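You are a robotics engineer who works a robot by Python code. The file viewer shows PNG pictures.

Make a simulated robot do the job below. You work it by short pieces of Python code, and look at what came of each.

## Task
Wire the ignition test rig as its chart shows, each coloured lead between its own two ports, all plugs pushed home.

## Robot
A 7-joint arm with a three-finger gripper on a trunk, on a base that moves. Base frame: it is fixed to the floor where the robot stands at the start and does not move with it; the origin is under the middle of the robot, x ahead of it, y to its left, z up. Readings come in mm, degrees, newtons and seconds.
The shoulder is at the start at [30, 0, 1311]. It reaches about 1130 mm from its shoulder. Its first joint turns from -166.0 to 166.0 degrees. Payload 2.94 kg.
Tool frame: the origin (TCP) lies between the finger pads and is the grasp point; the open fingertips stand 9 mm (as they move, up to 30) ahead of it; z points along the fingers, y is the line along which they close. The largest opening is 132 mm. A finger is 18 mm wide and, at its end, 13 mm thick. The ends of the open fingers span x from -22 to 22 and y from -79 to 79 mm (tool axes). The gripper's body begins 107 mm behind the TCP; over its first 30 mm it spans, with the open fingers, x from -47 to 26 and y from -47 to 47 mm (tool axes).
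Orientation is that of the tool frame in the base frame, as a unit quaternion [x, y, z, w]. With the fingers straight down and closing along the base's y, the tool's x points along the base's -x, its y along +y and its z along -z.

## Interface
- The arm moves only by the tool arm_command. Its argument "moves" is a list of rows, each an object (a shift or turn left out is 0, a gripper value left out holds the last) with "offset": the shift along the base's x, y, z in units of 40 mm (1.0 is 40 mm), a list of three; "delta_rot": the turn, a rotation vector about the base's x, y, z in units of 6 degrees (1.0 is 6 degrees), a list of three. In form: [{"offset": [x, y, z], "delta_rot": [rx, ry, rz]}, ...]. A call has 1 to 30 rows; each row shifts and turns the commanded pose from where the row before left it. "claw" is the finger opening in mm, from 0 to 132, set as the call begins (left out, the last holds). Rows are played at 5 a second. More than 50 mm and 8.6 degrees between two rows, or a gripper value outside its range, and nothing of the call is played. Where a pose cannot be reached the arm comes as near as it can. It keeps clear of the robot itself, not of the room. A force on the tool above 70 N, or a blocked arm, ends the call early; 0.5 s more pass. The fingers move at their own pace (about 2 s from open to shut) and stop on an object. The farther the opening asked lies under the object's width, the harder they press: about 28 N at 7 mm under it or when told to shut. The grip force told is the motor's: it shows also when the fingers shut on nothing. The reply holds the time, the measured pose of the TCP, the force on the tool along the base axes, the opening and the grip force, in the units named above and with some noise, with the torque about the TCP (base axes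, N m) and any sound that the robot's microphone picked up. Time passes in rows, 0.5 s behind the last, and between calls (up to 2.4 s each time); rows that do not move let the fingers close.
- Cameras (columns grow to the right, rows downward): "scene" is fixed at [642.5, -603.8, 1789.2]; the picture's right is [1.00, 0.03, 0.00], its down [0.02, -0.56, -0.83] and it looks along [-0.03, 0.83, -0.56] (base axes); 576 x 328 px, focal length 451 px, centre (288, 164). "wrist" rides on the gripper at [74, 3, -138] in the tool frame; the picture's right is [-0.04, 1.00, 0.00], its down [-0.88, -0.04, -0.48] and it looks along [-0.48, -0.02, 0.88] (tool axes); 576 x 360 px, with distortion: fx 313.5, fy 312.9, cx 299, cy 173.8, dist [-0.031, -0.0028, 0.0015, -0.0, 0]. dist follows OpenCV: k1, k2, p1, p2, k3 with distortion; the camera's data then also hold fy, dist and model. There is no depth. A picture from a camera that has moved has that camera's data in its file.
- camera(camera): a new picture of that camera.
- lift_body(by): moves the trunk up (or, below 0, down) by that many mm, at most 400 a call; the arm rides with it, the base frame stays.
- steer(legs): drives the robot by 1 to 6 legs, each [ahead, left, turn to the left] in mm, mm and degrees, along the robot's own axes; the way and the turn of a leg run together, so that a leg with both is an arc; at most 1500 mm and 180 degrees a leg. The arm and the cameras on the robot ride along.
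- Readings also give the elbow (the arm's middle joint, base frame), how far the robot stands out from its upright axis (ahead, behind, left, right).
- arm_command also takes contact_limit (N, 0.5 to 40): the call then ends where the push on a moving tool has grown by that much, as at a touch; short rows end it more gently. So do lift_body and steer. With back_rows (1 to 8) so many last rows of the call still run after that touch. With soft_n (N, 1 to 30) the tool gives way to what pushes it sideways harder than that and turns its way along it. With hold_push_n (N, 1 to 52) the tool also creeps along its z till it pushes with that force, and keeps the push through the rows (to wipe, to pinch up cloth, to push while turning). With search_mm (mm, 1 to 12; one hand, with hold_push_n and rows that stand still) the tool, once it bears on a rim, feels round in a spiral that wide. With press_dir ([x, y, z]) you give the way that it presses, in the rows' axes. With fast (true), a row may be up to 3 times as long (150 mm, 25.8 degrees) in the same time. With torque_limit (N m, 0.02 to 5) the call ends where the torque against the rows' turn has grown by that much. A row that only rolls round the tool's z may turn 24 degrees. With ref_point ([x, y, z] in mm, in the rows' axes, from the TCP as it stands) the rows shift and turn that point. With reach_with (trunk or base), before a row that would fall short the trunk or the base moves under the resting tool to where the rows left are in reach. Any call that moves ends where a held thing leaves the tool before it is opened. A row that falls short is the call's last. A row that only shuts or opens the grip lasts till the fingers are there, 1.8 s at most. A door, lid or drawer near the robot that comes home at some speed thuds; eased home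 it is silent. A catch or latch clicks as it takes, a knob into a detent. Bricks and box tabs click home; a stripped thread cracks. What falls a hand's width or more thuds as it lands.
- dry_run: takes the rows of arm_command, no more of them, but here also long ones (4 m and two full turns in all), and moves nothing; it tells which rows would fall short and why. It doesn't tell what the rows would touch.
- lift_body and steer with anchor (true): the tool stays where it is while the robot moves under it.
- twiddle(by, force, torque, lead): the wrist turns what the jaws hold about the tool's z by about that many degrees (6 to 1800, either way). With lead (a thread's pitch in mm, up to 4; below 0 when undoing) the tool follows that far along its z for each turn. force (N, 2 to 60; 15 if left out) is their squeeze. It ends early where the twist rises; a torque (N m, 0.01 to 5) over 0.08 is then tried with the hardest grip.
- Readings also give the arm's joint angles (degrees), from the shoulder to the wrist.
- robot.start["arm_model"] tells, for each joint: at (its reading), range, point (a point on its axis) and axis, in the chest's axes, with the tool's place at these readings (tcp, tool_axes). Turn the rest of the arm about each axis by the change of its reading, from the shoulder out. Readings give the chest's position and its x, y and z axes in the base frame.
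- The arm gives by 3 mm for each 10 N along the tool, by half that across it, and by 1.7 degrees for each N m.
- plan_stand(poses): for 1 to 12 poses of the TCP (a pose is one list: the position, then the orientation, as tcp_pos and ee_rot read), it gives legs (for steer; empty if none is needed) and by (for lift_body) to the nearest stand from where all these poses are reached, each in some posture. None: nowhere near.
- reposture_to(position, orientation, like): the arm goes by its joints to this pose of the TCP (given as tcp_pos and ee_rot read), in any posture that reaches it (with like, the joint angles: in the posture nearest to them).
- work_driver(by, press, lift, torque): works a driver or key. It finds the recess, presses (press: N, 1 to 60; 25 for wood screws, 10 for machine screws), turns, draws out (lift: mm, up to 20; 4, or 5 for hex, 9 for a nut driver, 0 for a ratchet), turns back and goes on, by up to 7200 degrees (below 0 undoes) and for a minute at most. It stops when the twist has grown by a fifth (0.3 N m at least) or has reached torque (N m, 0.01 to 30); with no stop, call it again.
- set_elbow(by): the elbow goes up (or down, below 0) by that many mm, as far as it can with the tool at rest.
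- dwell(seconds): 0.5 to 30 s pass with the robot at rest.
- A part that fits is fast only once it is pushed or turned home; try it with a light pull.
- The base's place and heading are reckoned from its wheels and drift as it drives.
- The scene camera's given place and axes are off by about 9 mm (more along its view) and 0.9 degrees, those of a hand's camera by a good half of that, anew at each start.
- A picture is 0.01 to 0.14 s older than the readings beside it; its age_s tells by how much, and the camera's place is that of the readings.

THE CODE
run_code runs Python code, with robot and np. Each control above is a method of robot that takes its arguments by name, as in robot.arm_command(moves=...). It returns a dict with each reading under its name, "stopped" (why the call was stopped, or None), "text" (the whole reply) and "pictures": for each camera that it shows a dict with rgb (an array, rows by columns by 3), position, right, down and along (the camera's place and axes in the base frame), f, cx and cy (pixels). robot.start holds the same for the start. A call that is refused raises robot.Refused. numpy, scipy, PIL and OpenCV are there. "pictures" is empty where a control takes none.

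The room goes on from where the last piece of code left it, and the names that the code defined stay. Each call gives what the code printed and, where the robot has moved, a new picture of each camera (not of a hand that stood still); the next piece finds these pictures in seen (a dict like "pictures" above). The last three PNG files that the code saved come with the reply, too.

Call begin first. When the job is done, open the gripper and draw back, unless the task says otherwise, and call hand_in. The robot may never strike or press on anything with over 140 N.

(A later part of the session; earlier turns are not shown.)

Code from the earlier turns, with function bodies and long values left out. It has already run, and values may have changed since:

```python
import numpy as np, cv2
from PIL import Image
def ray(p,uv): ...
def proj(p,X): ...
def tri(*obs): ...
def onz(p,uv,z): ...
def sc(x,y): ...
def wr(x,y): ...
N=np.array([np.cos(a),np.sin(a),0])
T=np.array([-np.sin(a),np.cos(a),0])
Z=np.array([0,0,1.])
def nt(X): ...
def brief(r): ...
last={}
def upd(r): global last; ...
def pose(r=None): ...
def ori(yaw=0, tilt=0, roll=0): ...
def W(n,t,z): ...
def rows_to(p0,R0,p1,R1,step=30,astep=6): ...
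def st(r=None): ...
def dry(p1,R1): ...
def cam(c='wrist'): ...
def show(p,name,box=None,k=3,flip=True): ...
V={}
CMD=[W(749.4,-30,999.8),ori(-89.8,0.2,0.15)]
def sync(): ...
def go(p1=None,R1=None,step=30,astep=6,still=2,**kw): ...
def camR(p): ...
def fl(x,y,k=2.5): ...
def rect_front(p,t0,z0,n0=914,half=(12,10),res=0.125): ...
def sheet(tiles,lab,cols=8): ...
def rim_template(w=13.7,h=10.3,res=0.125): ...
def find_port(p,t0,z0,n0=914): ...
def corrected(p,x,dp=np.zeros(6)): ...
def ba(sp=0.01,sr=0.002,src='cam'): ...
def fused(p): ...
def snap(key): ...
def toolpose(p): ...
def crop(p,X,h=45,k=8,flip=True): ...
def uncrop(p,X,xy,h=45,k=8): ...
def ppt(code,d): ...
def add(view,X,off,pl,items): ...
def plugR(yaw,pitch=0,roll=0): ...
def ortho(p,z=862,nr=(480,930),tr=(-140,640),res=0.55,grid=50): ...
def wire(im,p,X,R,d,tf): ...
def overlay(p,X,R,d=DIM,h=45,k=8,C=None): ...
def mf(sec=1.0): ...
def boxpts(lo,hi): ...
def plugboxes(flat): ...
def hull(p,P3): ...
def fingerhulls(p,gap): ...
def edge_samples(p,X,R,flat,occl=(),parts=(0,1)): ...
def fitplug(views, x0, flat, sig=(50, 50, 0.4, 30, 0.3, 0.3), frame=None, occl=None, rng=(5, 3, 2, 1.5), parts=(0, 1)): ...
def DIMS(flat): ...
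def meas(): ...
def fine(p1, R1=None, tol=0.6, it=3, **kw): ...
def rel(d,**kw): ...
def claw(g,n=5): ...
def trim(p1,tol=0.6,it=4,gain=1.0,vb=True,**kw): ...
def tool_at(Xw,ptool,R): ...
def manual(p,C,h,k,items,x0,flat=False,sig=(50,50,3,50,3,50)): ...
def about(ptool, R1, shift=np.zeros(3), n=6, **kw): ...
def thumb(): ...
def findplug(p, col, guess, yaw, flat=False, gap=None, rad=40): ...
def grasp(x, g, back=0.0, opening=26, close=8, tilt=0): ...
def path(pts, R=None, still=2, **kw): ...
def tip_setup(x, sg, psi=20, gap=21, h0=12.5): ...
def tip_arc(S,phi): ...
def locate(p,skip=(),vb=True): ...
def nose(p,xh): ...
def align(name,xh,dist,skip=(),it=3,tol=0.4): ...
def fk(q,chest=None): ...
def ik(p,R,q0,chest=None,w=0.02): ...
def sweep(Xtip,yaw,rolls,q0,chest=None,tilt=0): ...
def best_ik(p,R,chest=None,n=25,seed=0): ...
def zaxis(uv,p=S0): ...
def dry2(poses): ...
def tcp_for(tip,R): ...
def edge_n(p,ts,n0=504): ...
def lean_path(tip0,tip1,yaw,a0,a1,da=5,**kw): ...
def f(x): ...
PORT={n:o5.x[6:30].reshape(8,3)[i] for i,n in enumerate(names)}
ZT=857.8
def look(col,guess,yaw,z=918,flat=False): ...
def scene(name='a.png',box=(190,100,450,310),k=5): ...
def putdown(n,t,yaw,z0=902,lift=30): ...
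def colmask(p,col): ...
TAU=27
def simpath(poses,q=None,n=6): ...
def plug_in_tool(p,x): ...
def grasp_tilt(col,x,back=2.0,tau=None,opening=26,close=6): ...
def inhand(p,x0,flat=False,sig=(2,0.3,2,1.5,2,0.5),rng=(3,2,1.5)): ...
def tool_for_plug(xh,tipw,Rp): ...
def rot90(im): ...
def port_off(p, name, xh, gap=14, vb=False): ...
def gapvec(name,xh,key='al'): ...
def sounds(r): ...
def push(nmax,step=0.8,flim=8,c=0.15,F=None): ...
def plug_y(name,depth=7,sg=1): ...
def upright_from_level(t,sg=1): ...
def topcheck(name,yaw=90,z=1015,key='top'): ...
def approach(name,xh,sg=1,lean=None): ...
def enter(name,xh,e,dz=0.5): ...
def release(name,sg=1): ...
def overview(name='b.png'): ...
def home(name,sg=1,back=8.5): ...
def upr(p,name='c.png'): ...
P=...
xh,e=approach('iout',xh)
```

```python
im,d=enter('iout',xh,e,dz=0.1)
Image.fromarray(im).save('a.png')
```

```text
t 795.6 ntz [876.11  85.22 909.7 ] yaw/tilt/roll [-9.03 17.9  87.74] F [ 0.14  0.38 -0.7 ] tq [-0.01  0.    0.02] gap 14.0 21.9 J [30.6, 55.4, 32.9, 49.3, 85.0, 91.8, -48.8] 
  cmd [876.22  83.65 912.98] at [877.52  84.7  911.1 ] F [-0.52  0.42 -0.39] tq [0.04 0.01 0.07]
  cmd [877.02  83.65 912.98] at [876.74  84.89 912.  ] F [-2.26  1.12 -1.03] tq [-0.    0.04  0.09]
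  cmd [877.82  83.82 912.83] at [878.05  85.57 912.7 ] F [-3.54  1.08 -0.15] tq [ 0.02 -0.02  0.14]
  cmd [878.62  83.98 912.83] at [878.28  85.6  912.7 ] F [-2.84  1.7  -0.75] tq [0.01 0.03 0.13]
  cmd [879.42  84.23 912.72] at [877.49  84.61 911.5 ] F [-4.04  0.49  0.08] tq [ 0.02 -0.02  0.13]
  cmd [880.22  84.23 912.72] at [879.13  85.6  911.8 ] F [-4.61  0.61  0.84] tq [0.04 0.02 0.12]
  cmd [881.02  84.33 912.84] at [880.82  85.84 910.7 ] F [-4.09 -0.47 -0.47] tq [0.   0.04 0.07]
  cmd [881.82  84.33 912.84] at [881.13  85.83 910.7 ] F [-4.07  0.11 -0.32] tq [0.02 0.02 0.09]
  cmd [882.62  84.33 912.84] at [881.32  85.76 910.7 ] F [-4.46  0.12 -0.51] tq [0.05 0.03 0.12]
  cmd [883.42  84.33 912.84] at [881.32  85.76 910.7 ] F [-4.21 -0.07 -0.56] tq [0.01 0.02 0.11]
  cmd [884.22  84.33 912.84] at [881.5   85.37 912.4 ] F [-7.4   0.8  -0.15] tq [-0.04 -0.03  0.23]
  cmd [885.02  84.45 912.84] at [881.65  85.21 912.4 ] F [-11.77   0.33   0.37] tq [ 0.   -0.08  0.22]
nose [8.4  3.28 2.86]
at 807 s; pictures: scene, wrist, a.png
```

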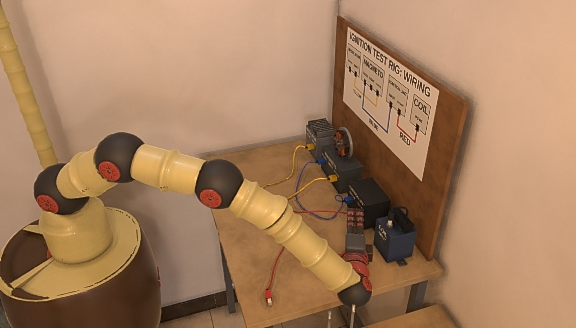

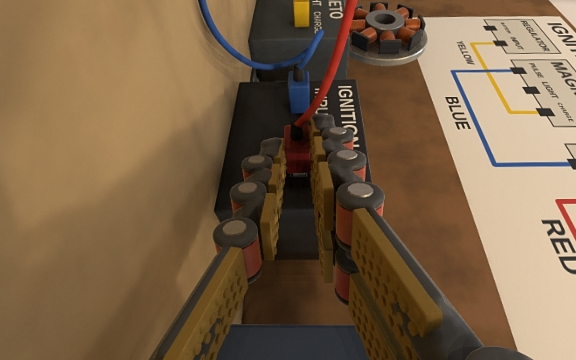

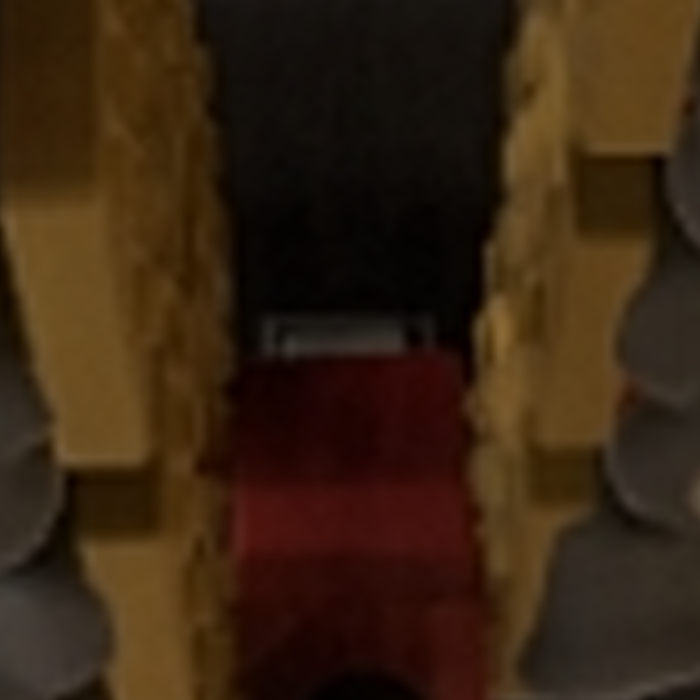

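```python
home('iout')
```

```text
[-3.06  0.2  -0.6 ]
  plug in tool [  9.91  -0.61 -25.37   0.43  29.49   1.9 ] rms 0.34
  plug in tool [  9.25  -0.77 -27.41   0.36  32.82   2.34] rms 0.28
t 816.5 ntz [874.37  97.27 912.1 ] yaw/tilt/roll [ 5.41 31.61 87.97] F [-2.48 -0.37 -0.4 ] tq [-0.04 -0.    0.02] gap 14.0 17.5 J [29.9, 54.9, 33.4, 49.9, 85.3, 91.9, -49.7] 
[-2.25 -0.56  0.16]
  cmd [874.82  96.45 911.67] at [874.4   97.36 912.1 ] F [-2.87 -2.   -0.15] tq [ 0.    0.04 -0.02]
  cmd [875.62  96.15 911.67] at [874.75  97.44 912.1 ] F [-5.18 -1.93  0.17] tq [0.02 0.02 0.02]
  cmd [876.42  95.86 911.67] at [876.24  96.58 910.8 ] F [-6.57  0.16  0.15] tq [-0.02 -0.    0.1 ]
  cmd [877.22  95.86 911.67] at [876.65  96.53 910.8 ] F [-8.07 -0.26  0.64] tq [ 0.01 -0.    0.1 ]
  cmd [878.02  95.86 911.77] at [875.78  97.92 909.7 ] F [-8.61  1.14  1.07] tq [0.   0.01 0.22]
  cmd [878.82  96.03 911.93] at [877.35  96.7  911.4 ] F [-9.97  0.14  0.08] tq [0.   0.   0.18]
  cmd [879.62  96.03 911.93] at [877.67  96.69 911.3 ] F [-11.54  -0.07   1.02] tq [-0.02 -0.02  0.24]
  cmd [880.42  96.03 912.08] at [878.73  98.11 910.7 ] F [-8.93 -0.08  1.3 ] tq [ 0.03 -0.05  0.12]
  >> heard: snap
  cmd [881.22  96.03 912.28] at [880.52  96.92 910.9 ] F [-8.85  0.35  1.03] tq [ 0.07 -0.07  0.17]
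  cmd [882.02  96.03 912.43] at [880.52  96.92 910.9 ] F [-8.6  -0.02  1.11] tq [ 0.01 -0.01  0.15]
  cmd [882.82  96.03 912.6 ] at [880.31  97.21 910.7 ] F [-9.7  -0.06 -0.07] tq [-0.05  0.02  0.15]
  cmd [883.62  96.03 912.6 ] at [880.28  97.12 910.7 ] F [-11.78  -0.08  -0.35] tq [-0.02 -0.    0.14]
  cmd [884.42  96.03 912.6 ] at [880.37  97.08 910.7 ] F [-14.43   0.78   0.03] tq [-0.   -0.03  0.25]
  cmd [885.22  96.15 912.6 ] at [880.41  97.17 910.7 ] F [-15.68  -0.4    0.2 ] tq [ 0.03 -0.03  0.24]
at 830 s; pictures: scene, wrist, a.png
```

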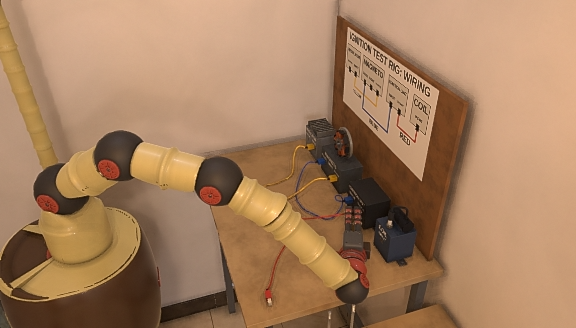

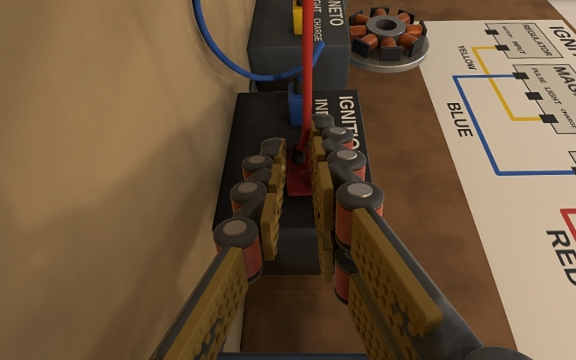

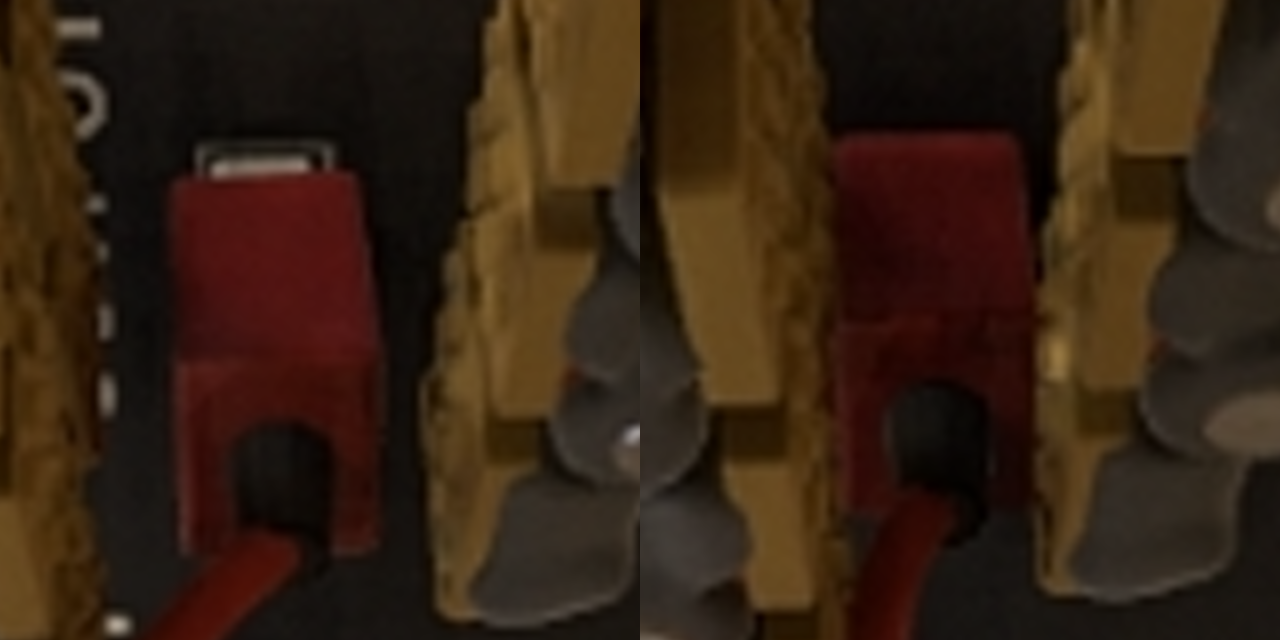

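```python
rel(-N*4.5,still=3);print(mf(0.5))
p0=CMD[0].copy();R0=CMD[1]
print(nt(p0))
Q=[(p0-N*8-T*28,R0),(p0-N*25-T*32+Z*30,R0),(W(815,75,1000),ori(0,TAU,75)),(W(790,75,1045),ori(0,12,40)),(W(780,75,1055),ori(0,0,0))]
simpath([(p0,R0)]+Q);dry2(Q)
scene('b.png',(230,170,430,328),6)
```

```text
[-3.34  0.37  0.26]
[880.72  96.15 912.6 ]
[ 29.  59.  26.  54.  86.  91. -50.] err 0.0 minJ6 91 wrist [ 761. -144.  921.] elbow [ 501.   10. 1205.]
[ 32.  60.  25.  53.  84.  93. -49.] err 0.0 minJ6 92 wrist [ 753. -172.  921.] elbow [ 494.   -5. 1199.]
[ 33.  55.  25.  57.  83.  93. -50.] err 0.0 minJ6 93 wrist [ 736. -176.  951.] elbow [ 483.   -6. 1232.]
[ 33.  39.  26.  73.  76.  84. -55.] err 0.0 minJ6 84 wrist [ 693. -156. 1062.] elbow [ 439.   18. 1340.]
[ 27.  26.  23.  71.  43.  73. -42.] err 0.0 minJ6 73 wrist [ 734.  -94. 1246.] elbow [ 403.   83. 1423.]
[ 12.  20.  24.  70.  -0.  66. -13.] err 0.0 minJ6 66 wrist [ 780.   75. 1323.] elbow [ 396.  163. 1453.]
every row is in reach
at 831 s; pictures: scene, wrist, b.png
```

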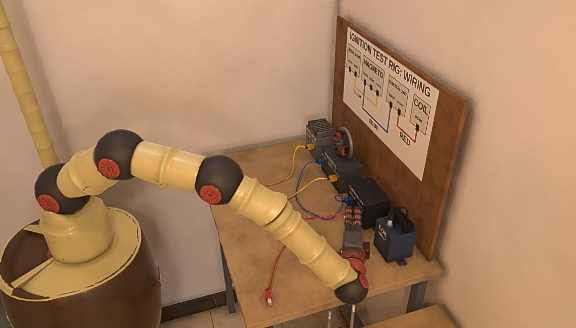

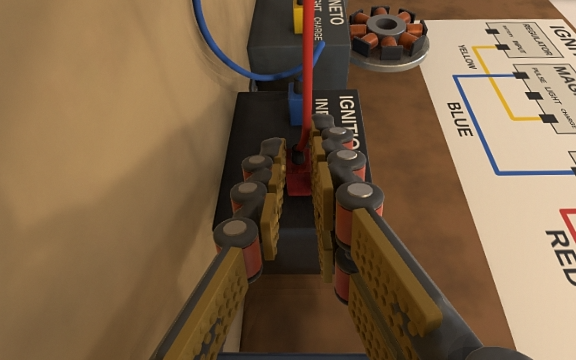

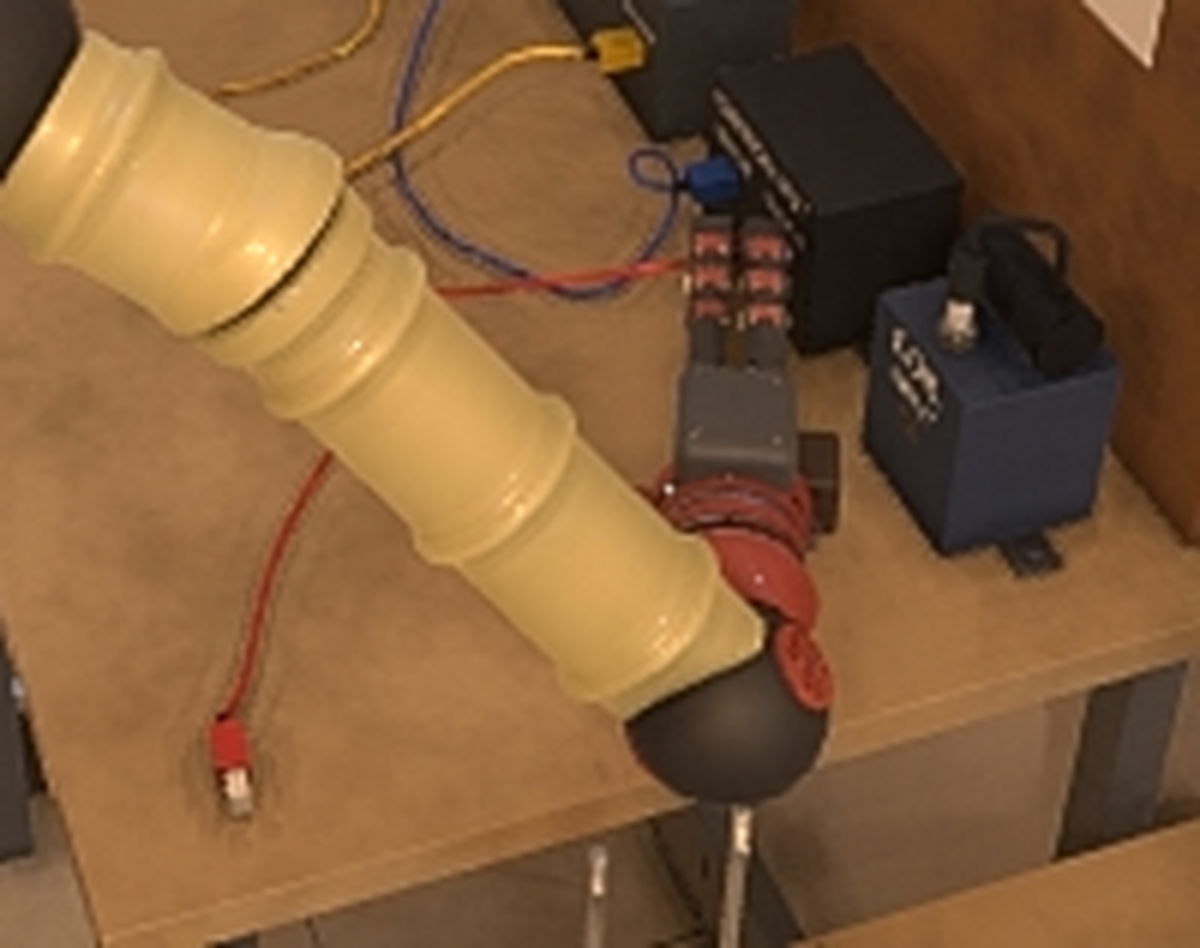

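```python
claw(24,5);print(mf(0.5))
r=go(*Q[0],step=6,still=1,contact_limit=6);st()
if not r['stopped']:
    r=go(*Q[1],step=8,still=1,contact_limit=6);st()
```

```text
[-0.48 -0.39 -0.03]
t 834.9 ntz [873.79  70.52 910.8 ] yaw/tilt/roll [-6.26 20.26 87.8 ] F [-0.21  0.29 -1.1 ] tq [-0.03  0.   -0.02] gap 24.1 0.1 J [31.7, 56.9, 31.8, 47.8, 84.0, 93.0, -47.9] 
t 836.9 ntz [856.41  64.98 942.3 ] yaw/tilt/roll [-6.26 20.26 87.8 ] F [-0.27 -0.43 -0.3 ] tq [-0.01  0.   -0.02] gap 24.1 0.2 J [32.9, 51.6, 33.3, 51.8, 83.2, 93.7, -48.2]
at 837 s; pictures: scene, wrist
```

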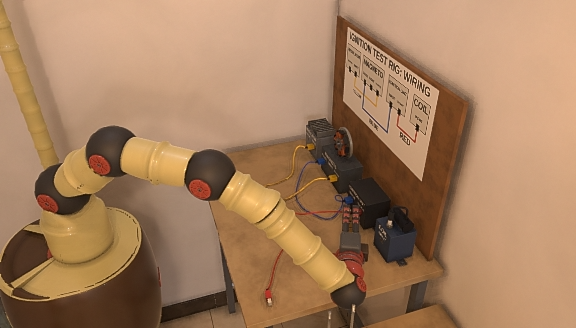

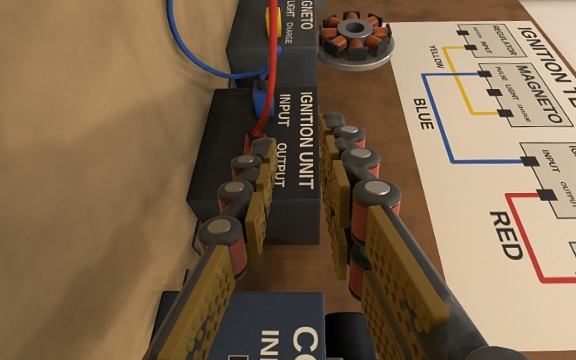

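```python
scene('b.png',(270,170,400,270),9)
p=snap('r');Image.fromarray(p['rgb'][0:240,180:400]).resize((880,960),Image.BICUBIC).save('a.png');print(nt(p['position']))
```

```text
[729.26 -21.58 949.51]
at 837 s; pictures: b.png, a.png
```

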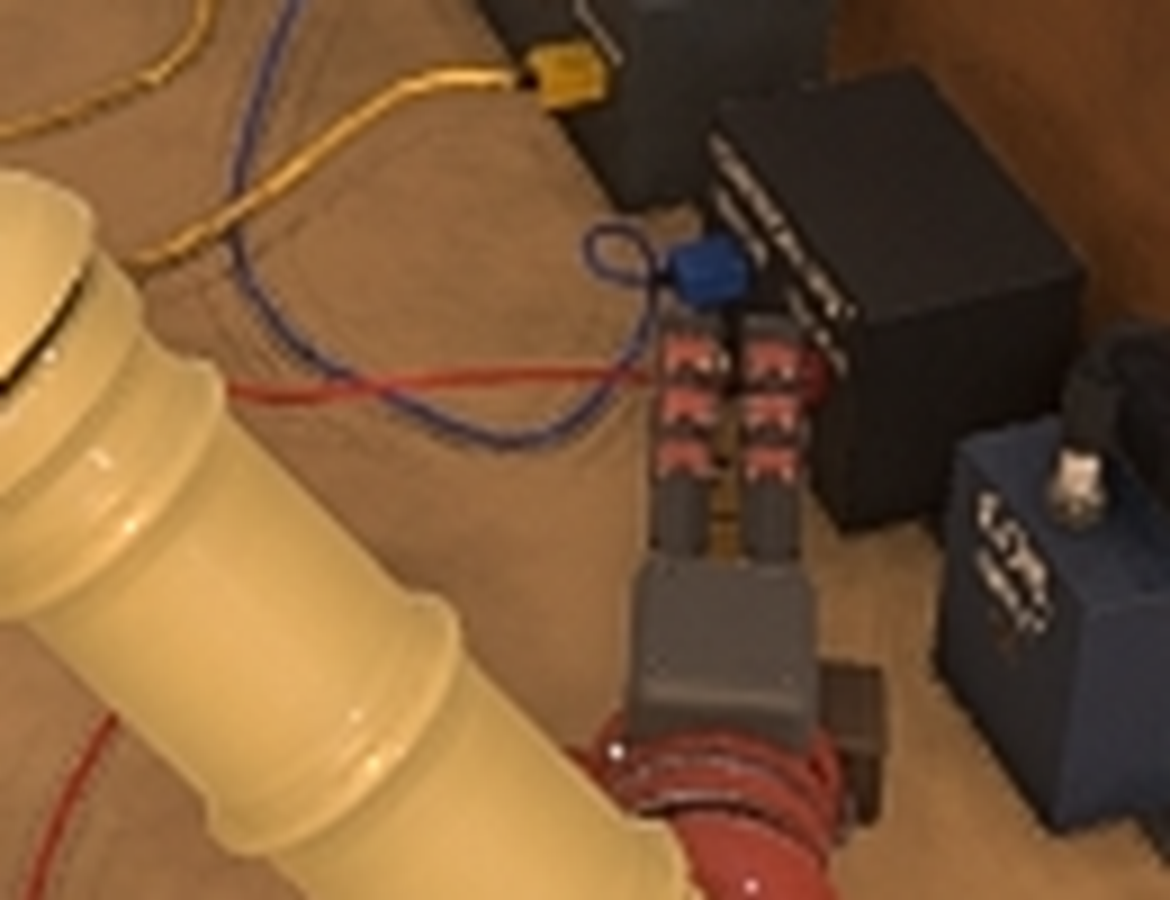

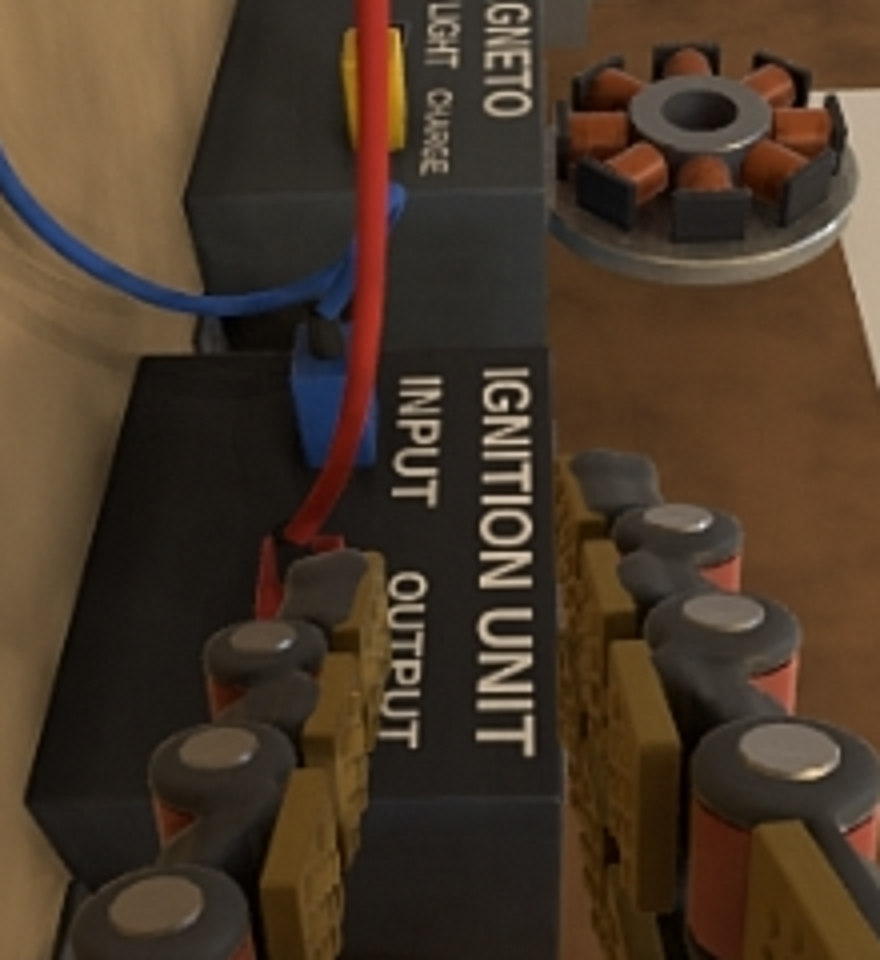

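```python
for q,R in Q[2:]:
    r=go(q,R,step=18,astep=5,still=0)
    if r['stopped']: raise RuntimeError('stop')
go(still=2);st()
p=overview()
```

```text
t 843.8 ntz [ 779.74   75.82 1054.3 ] yaw/tilt/roll [-0.05  0.19 -0.27] F [0.54 0.02 0.  ] tq [ 0.06 -0.02  0.04] gap 24.1 0.1 J [12.2, 17.1, 28.5, 67.6, -0.1, 66.2, -13.3]
at 847 s; pictures: scene, wrist, b.png
```

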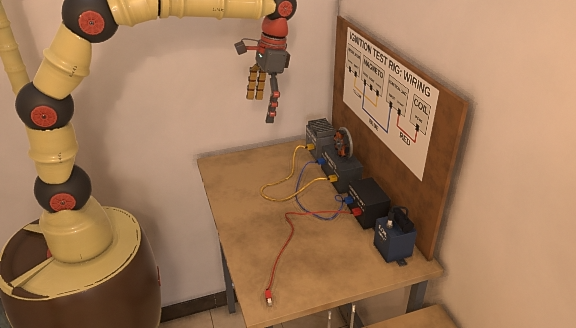

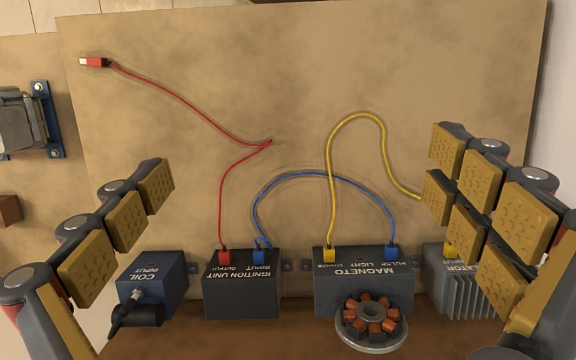

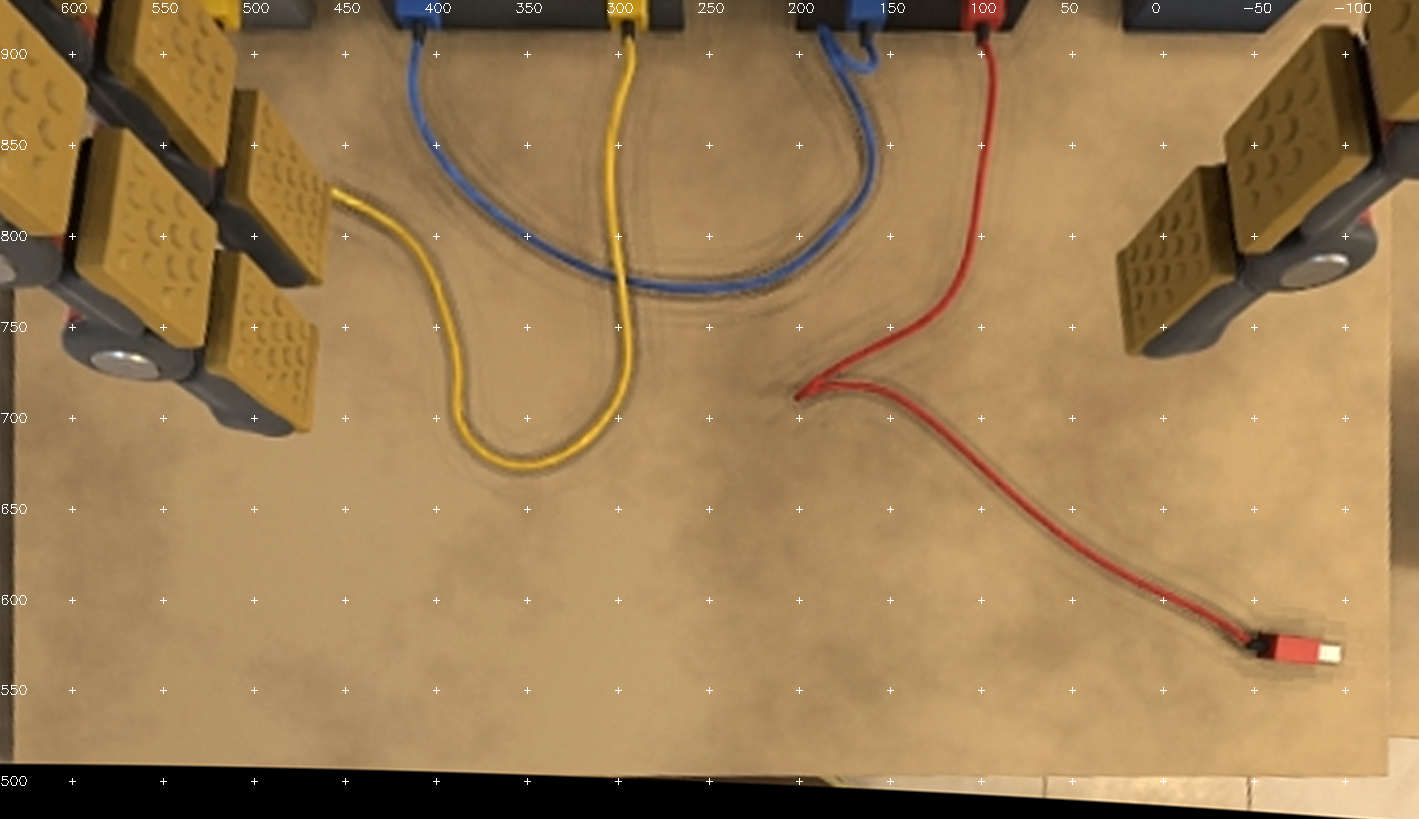

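```python
im=topcheck('iout',yaw=90,z=1015);Image.fromarray(im).save('a.png')
go(W(800,100,1070),ori(45,0),still=2);st()
```

```text
[ 900.48   74.7  1149.83]
t 856.1 ntz [ 800.61  100.11 1069.4 ] yaw/tilt/roll [44.89  0.06  0.1 ] F [ 0.75  0.58 -0.5 ] tq [-0.02  0.01  0.01] gap 44.1 0.0 J [9.9, 20.0, 25.1, 65.6, 0.1, 68.9, -55.9] 
at 856 s; pictures: scene, wrist, a.png
```

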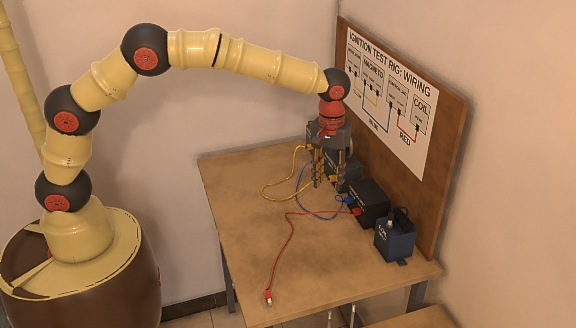

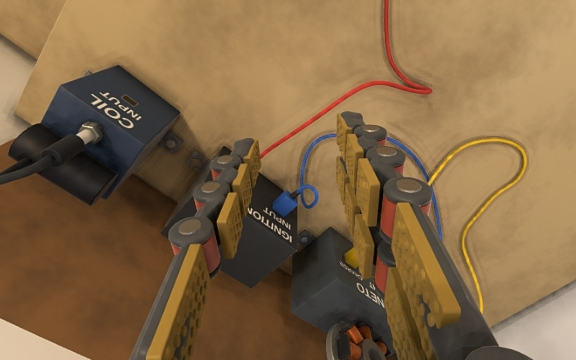

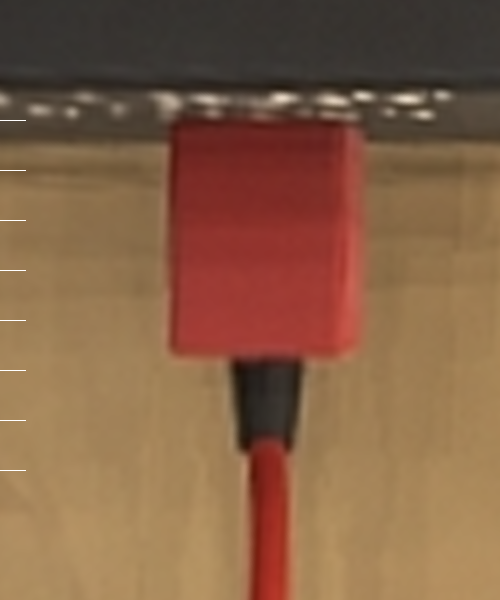

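```python
Q=[(W(700,30,1050),ori(-30,0)),(W(590,-60,1000),ori(-93,0)),(W(572,-72,918),ori(-93,0))]
simpath(Q);dry2(Q)
for q,R in Q[:2]: go(q,R,step=20,astep=6,still=0)
o=look('r',[572,-72],-93)
Image.fromarray(overlay(V['look'],*o[3],h=45,k=8)).save('a.png');st()
```

```text
[18. 11. 26. 82. -0. 61. 11.] err 0.0 minJ6 61 wrist [ 700.   30. 1318.] elbow [ 340.  155. 1482.]
[31.  7. 26. 95. -0. 51. 61.] err 0.0 minJ6 51 wrist [ 590.  -60. 1268.] elbow [ 297.  126. 1496.]
[ 33.  13.  26. 100.  -0.  40.  58.] err 0.0 minJ6 40 wrist [ 572.  -72. 1186.] elbow [ 326.   97. 1474.]
every row is in reach
plug [575.67 -62.68 865.8  -96.73   0.     0.  ] rms 0.28 n 140 iou 0.66 d 10
t 864.5 ntz [570.79 -70.42 918.8 ] yaw/tilt/roll [-93.21  -0.09  -0.07] F [-0.26 -0.12 -0.5 ] tq [ 0.01 -0.01  0.01] gap 40.1 0.0 J [33.6, 5.3, 40.1, 91.6, 0.1, 43.0, 58.3]
at 865 s; pictures: scene, wrist, a.png
```

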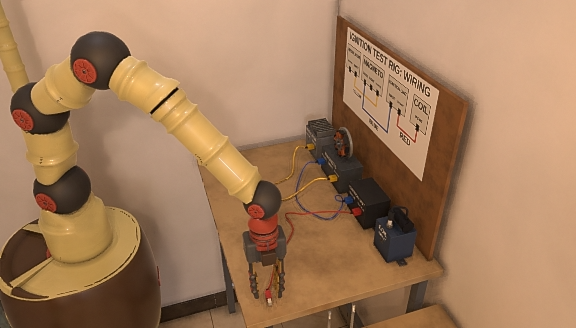

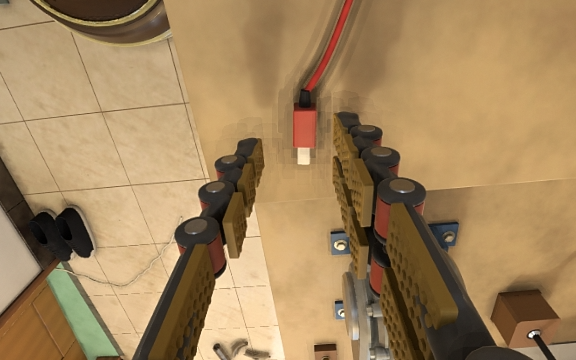

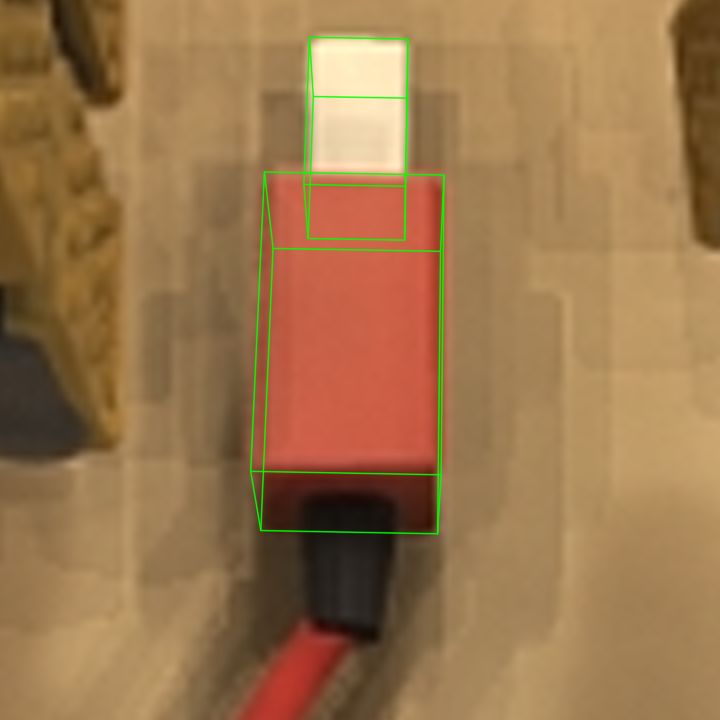

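```python
x=o[0].copy();tau=32
R=ori(x[3],tau);fw=plugR(x[3]).apply([1,0,0]);tg=tcp_for(W(x[0],x[1],ZT+22*np.sin(np.radians(tau)))-fw*2,R)
xh0=np.array([0.4,0,-35,0,tau,0.])
qi,Ri=tool_for_plug(xh0,W(*PORT['coil'])+N*7,plugR(0,0,-88))
print(nt(qi))
Q=[(tg+Z*22,R),(tg,R),(tg+Z*80,R),(W(640,-50,1000),ori(-45,tau,0)),(W(700,-20,1000),ori(0,tau,-30)),(W(760,10,990),ori(0,tau,-70)),(W(820,10,975),ori(0,tau,-88)),(qi,Ri)]
simpath(Q);dry2(Q)
```

```text
[876.91  12.08 908.36]
[ 14.  11.  31. 107. -54.  40. 126.] err 0.0 minJ6 35 wrist [ 594.   96. 1144.] elbow [ 351.  163. 1473.]
[ 14.  16.  26. 110. -58.  38. 131.] err 0.0 minJ6 38 wrist [ 594.   96. 1122.] elbow [ 371.  158. 1467.]
[ 14.   9.  23. 110. -49.  44. 119.] err 0.0 minJ6 39 wrist [ 594.   96. 1202.] elbow [ 318.  173. 1502.]
[ 22.   4.  20. 117. -53.  14.  71.] err 0.0 minJ6 14 wrist [ 540.   50. 1227.] elbow [ 272.  165. 1523.]
[  16.    1.   32.  111. -105.   15.   74.] err 0.0 minJ6 15 wrist [ 558.   94. 1197.] elbow [ 290.  176. 1503.]
[  -1.   22.   27.  108. -115.   62.   80.] err 0.0 minJ6 23 wrist [ 618.  224. 1068.] elbow [ 421.  223. 1433.]
[  -3.   38.   25.   96. -119.   78.   73.] err 0.0 minJ6 65 wrist [678. 237. 983.] elbow [ 493.  232. 1354.]
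[  -3.   50.   24.   83. -118.   77.   71.] err 0.0 minJ6 77 wrist [735. 239. 916.] elbow [ 535.  233. 1280.]
every row is in reach
at 865 s; pictures: scene, wrist
```

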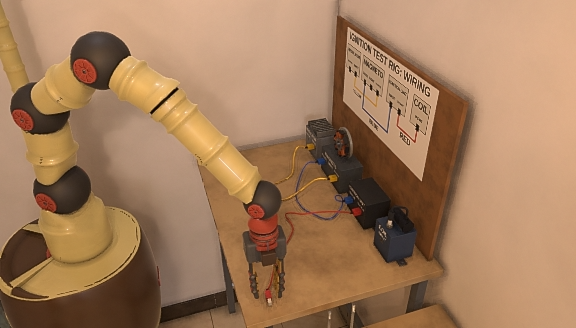

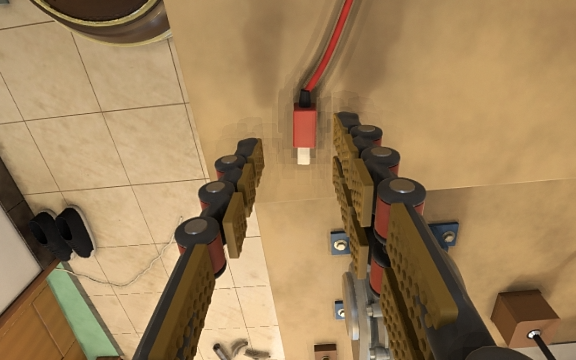

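```python
xi=grasp_tilt('r',x,back=2,tau=32)
p=snap('g');xh,X,Rp=inhand(p,xi,sig=(1,0.3,0.1,1.5,0.5,0.5))
Image.fromarray(overlay(p,X,Rp,h=45,k=8)).save('a.png')
```

```text
refit [575.51 -62.88 865.8  -97.09   0.     0.  ] 0.36063880881376675 104
STOPPED stopped in row 6: the force on the tool changed by as much as was asked; the commanded pose now lies on the row's line, as far along as the tool got
  touch at 1.7544006459679622
  before closing [  2.55   0.56 -37.99  -0.16  32.23  -0.18] 0.19925013127451038 124
t 873.7 ntz [577.98 -43.34 898.2 ] yaw/tilt/roll [-97.    32.24   0.07] F [ 0.01 -0.85  0.4 ] tq [-0.01 -0.03  0.04] gap 13.7 20.6 J [14.8, -1.8, 54.4, 92.0, -51.4, 42.3, 122.2] 
  in hand [  1.37  -0.16 -38.    -0.65  32.07  -0.79] rms 0.54 n 124
at 874 s; pictures: scene, wrist, a.png
```

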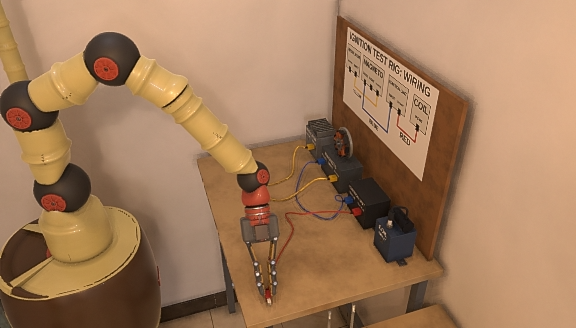

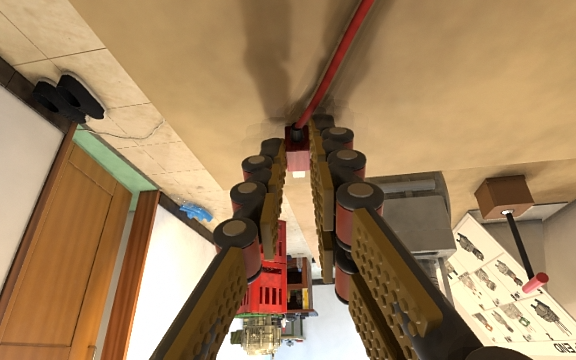

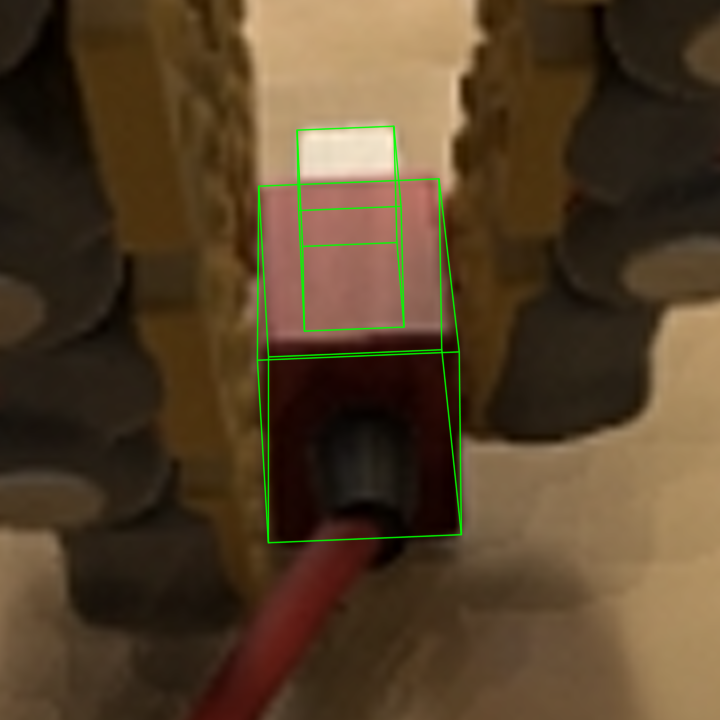

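```python
Q=[(CMD[0]+Z*50,CMD[1]),(W(600,-40,970),ori(-55,32,-30)),(W(650,-30,970),ori(-30,32,-55)),(W(690,-20,960),ori(-15,32,-72))]
simpath(Q);dry2(Q)
go(*Q[0],step=8,still=2)
p=snap('g');xh,X,Rp=inhand(p,xh,sig=(1,0.3,1,1.5,1.5,0.5))
for q,R in Q[1:3]: go(q,R,step=12,astep=4,still=0)
go(still=3);st()
p=snap('g');xh,X,Rp=inhand(p,xh,sig=(1,0.3,1,1.5,1.5,1.5))
Image.fromarray(overlay(p,X,Rp,h=45,k=8)).save('a.png');scene('b.png',(230,150,430,328),6)
```

```text
[ 14.  10.  26. 109. -52.  42. 123.] err 0.0 minJ6 41 wrist [ 594.   97. 1175.] elbow [ 334.  169. 1489.]
[  9.  12.  24. 109. -63.  50.  85.] err 0.0 minJ6 44 wrist [ 612.  142. 1167.] elbow [ 350.  187. 1485.]
[  1.  19.  26. 108. -85.  60.  80.] err 0.0 minJ6 51 wrist [ 620.  202. 1100.] elbow [ 400.  212. 1452.]
[  -1.   27.   26.  109. -103.   70.   82.] err 0.0 minJ6 61 wrist [ 609.  226. 1030.] elbow [ 445.  225. 1411.]
every row is in reach
  in hand [  1.51  -0.2  -38.39  -0.7   31.23  -1.14] rms 0.50 n 126
t 884.1 ntz [647.36 -30.29 969.4 ] yaw/tilt/roll [-30.27  32.14 -54.79] F [ 0.28 -0.1  -0.7 ] tq [-0.01  0.   -0.03] gap 13.7 20.5 J [1.9, 4.8, 49.4, 94.1, -81.8, 60.0, 74.1] 
  in hand [  1.47  -0.35 -37.93  -1.36  31.27  -1.31] rms 0.55 n 119
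at 884 s; pictures: scene, wrist, a.png, b.png
```

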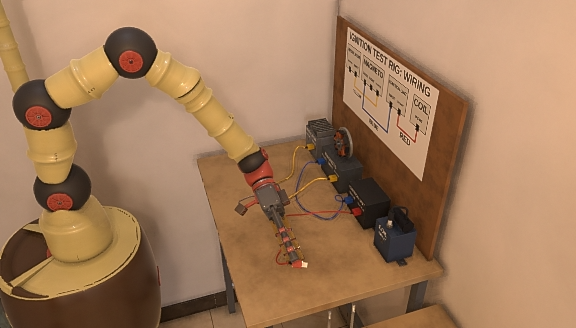

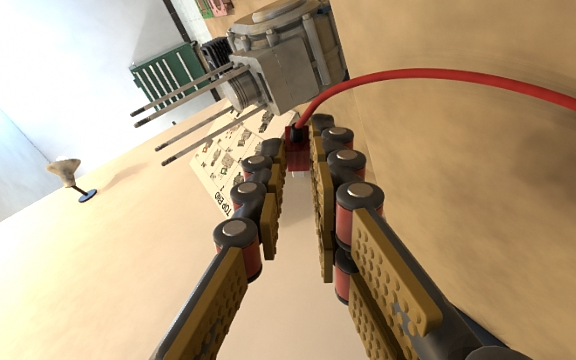

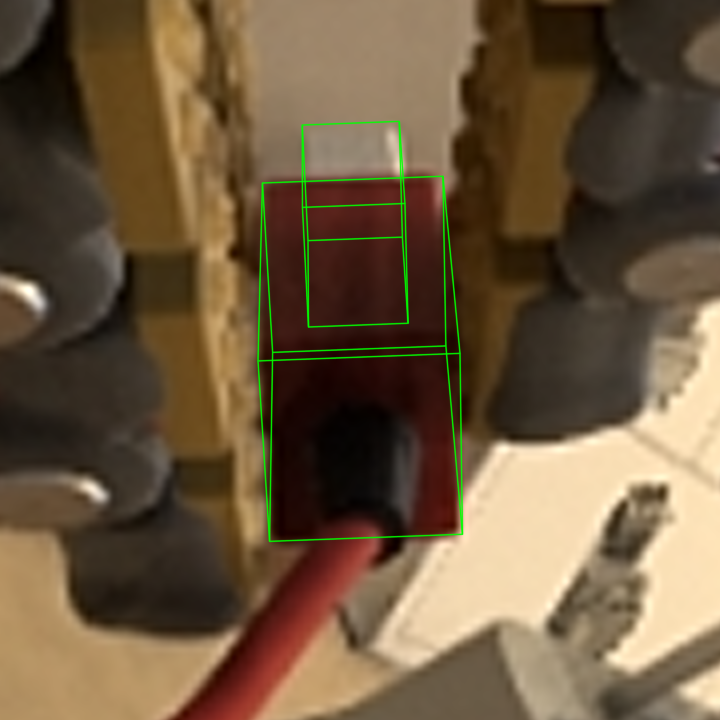

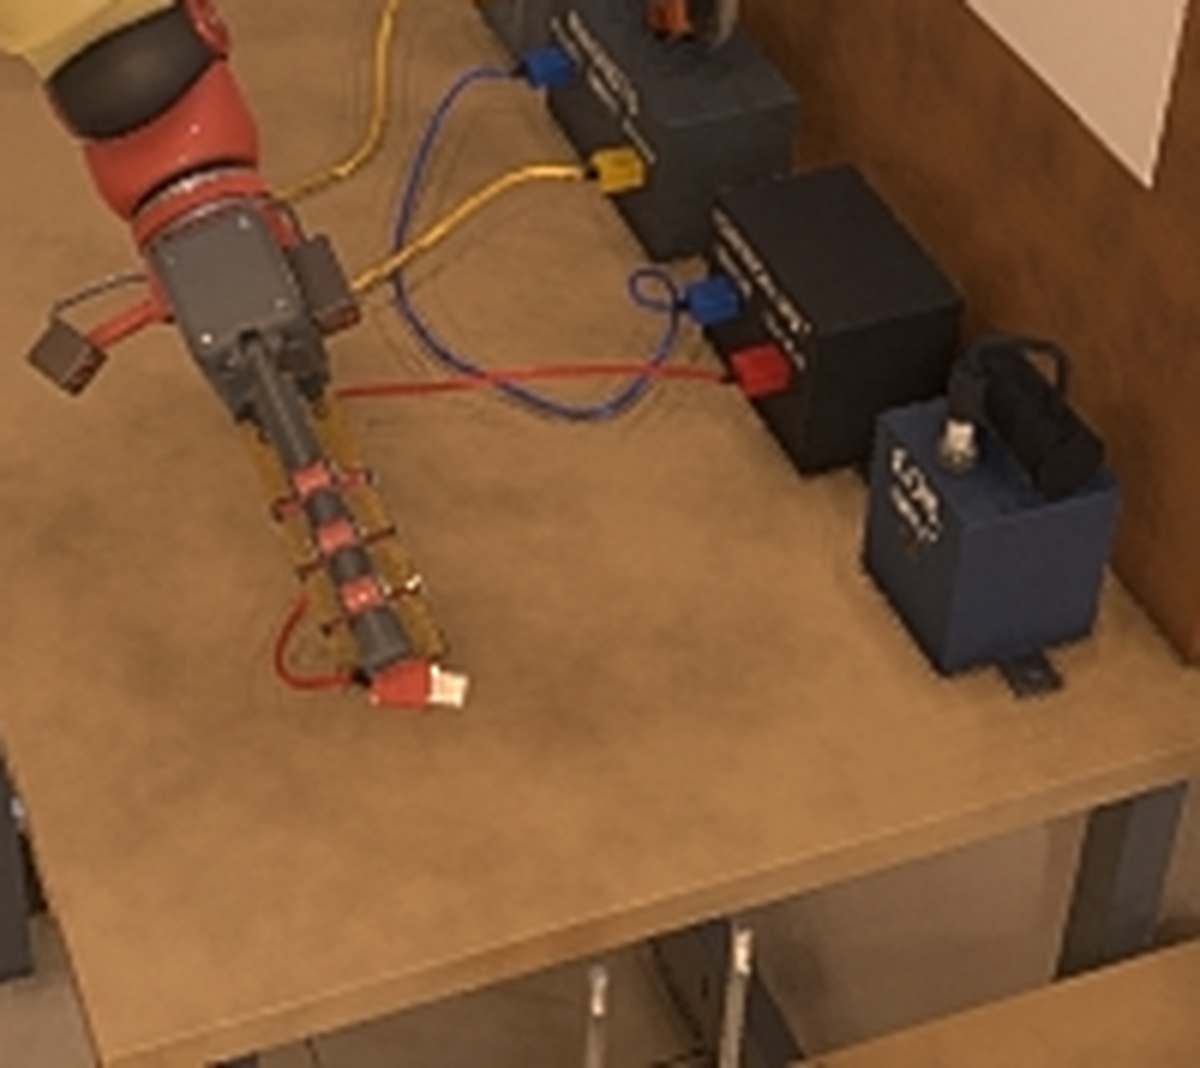

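```python
Q=[(W(690,-20,960),ori(-15,32,-72)),(W(720,-10,915),ori(-10,32,-76))]
simpath(Q);dry2(Q)
for q,R in Q: go(q,R,step=10,astep=4,still=0)
go(still=3);st();print(mf(0.5))
scene('b.png',(230,150,430,328),6)
```

```text
[  -1.   26.   28.  108. -103.   70.   82.] err 0.0 minJ6 62 wrist [ 609.  226. 1030.] elbow [ 444.  225. 1411.]
[  -2.   36.   26.  106. -109.   74.   85.] err 0.0 minJ6 71 wrist [618. 232. 970.] elbow [ 487.  230. 1363.]
every row is in reach
t 888.3 ntz [719.9   -6.59 913.8 ] yaw/tilt/roll [ -9.75  31.35 -76.13] F [-0.15  0.16 -0.2 ] tq [-0.   -0.01 -0.02] gap 13.7 20.4 J [-2.1, 18.1, 56.2, 85.5, -106.3, 71.7, 77.9] 
[ 0.08  0.13 -0.1 ]
at 889 s; pictures: scene, wrist, b.png
```

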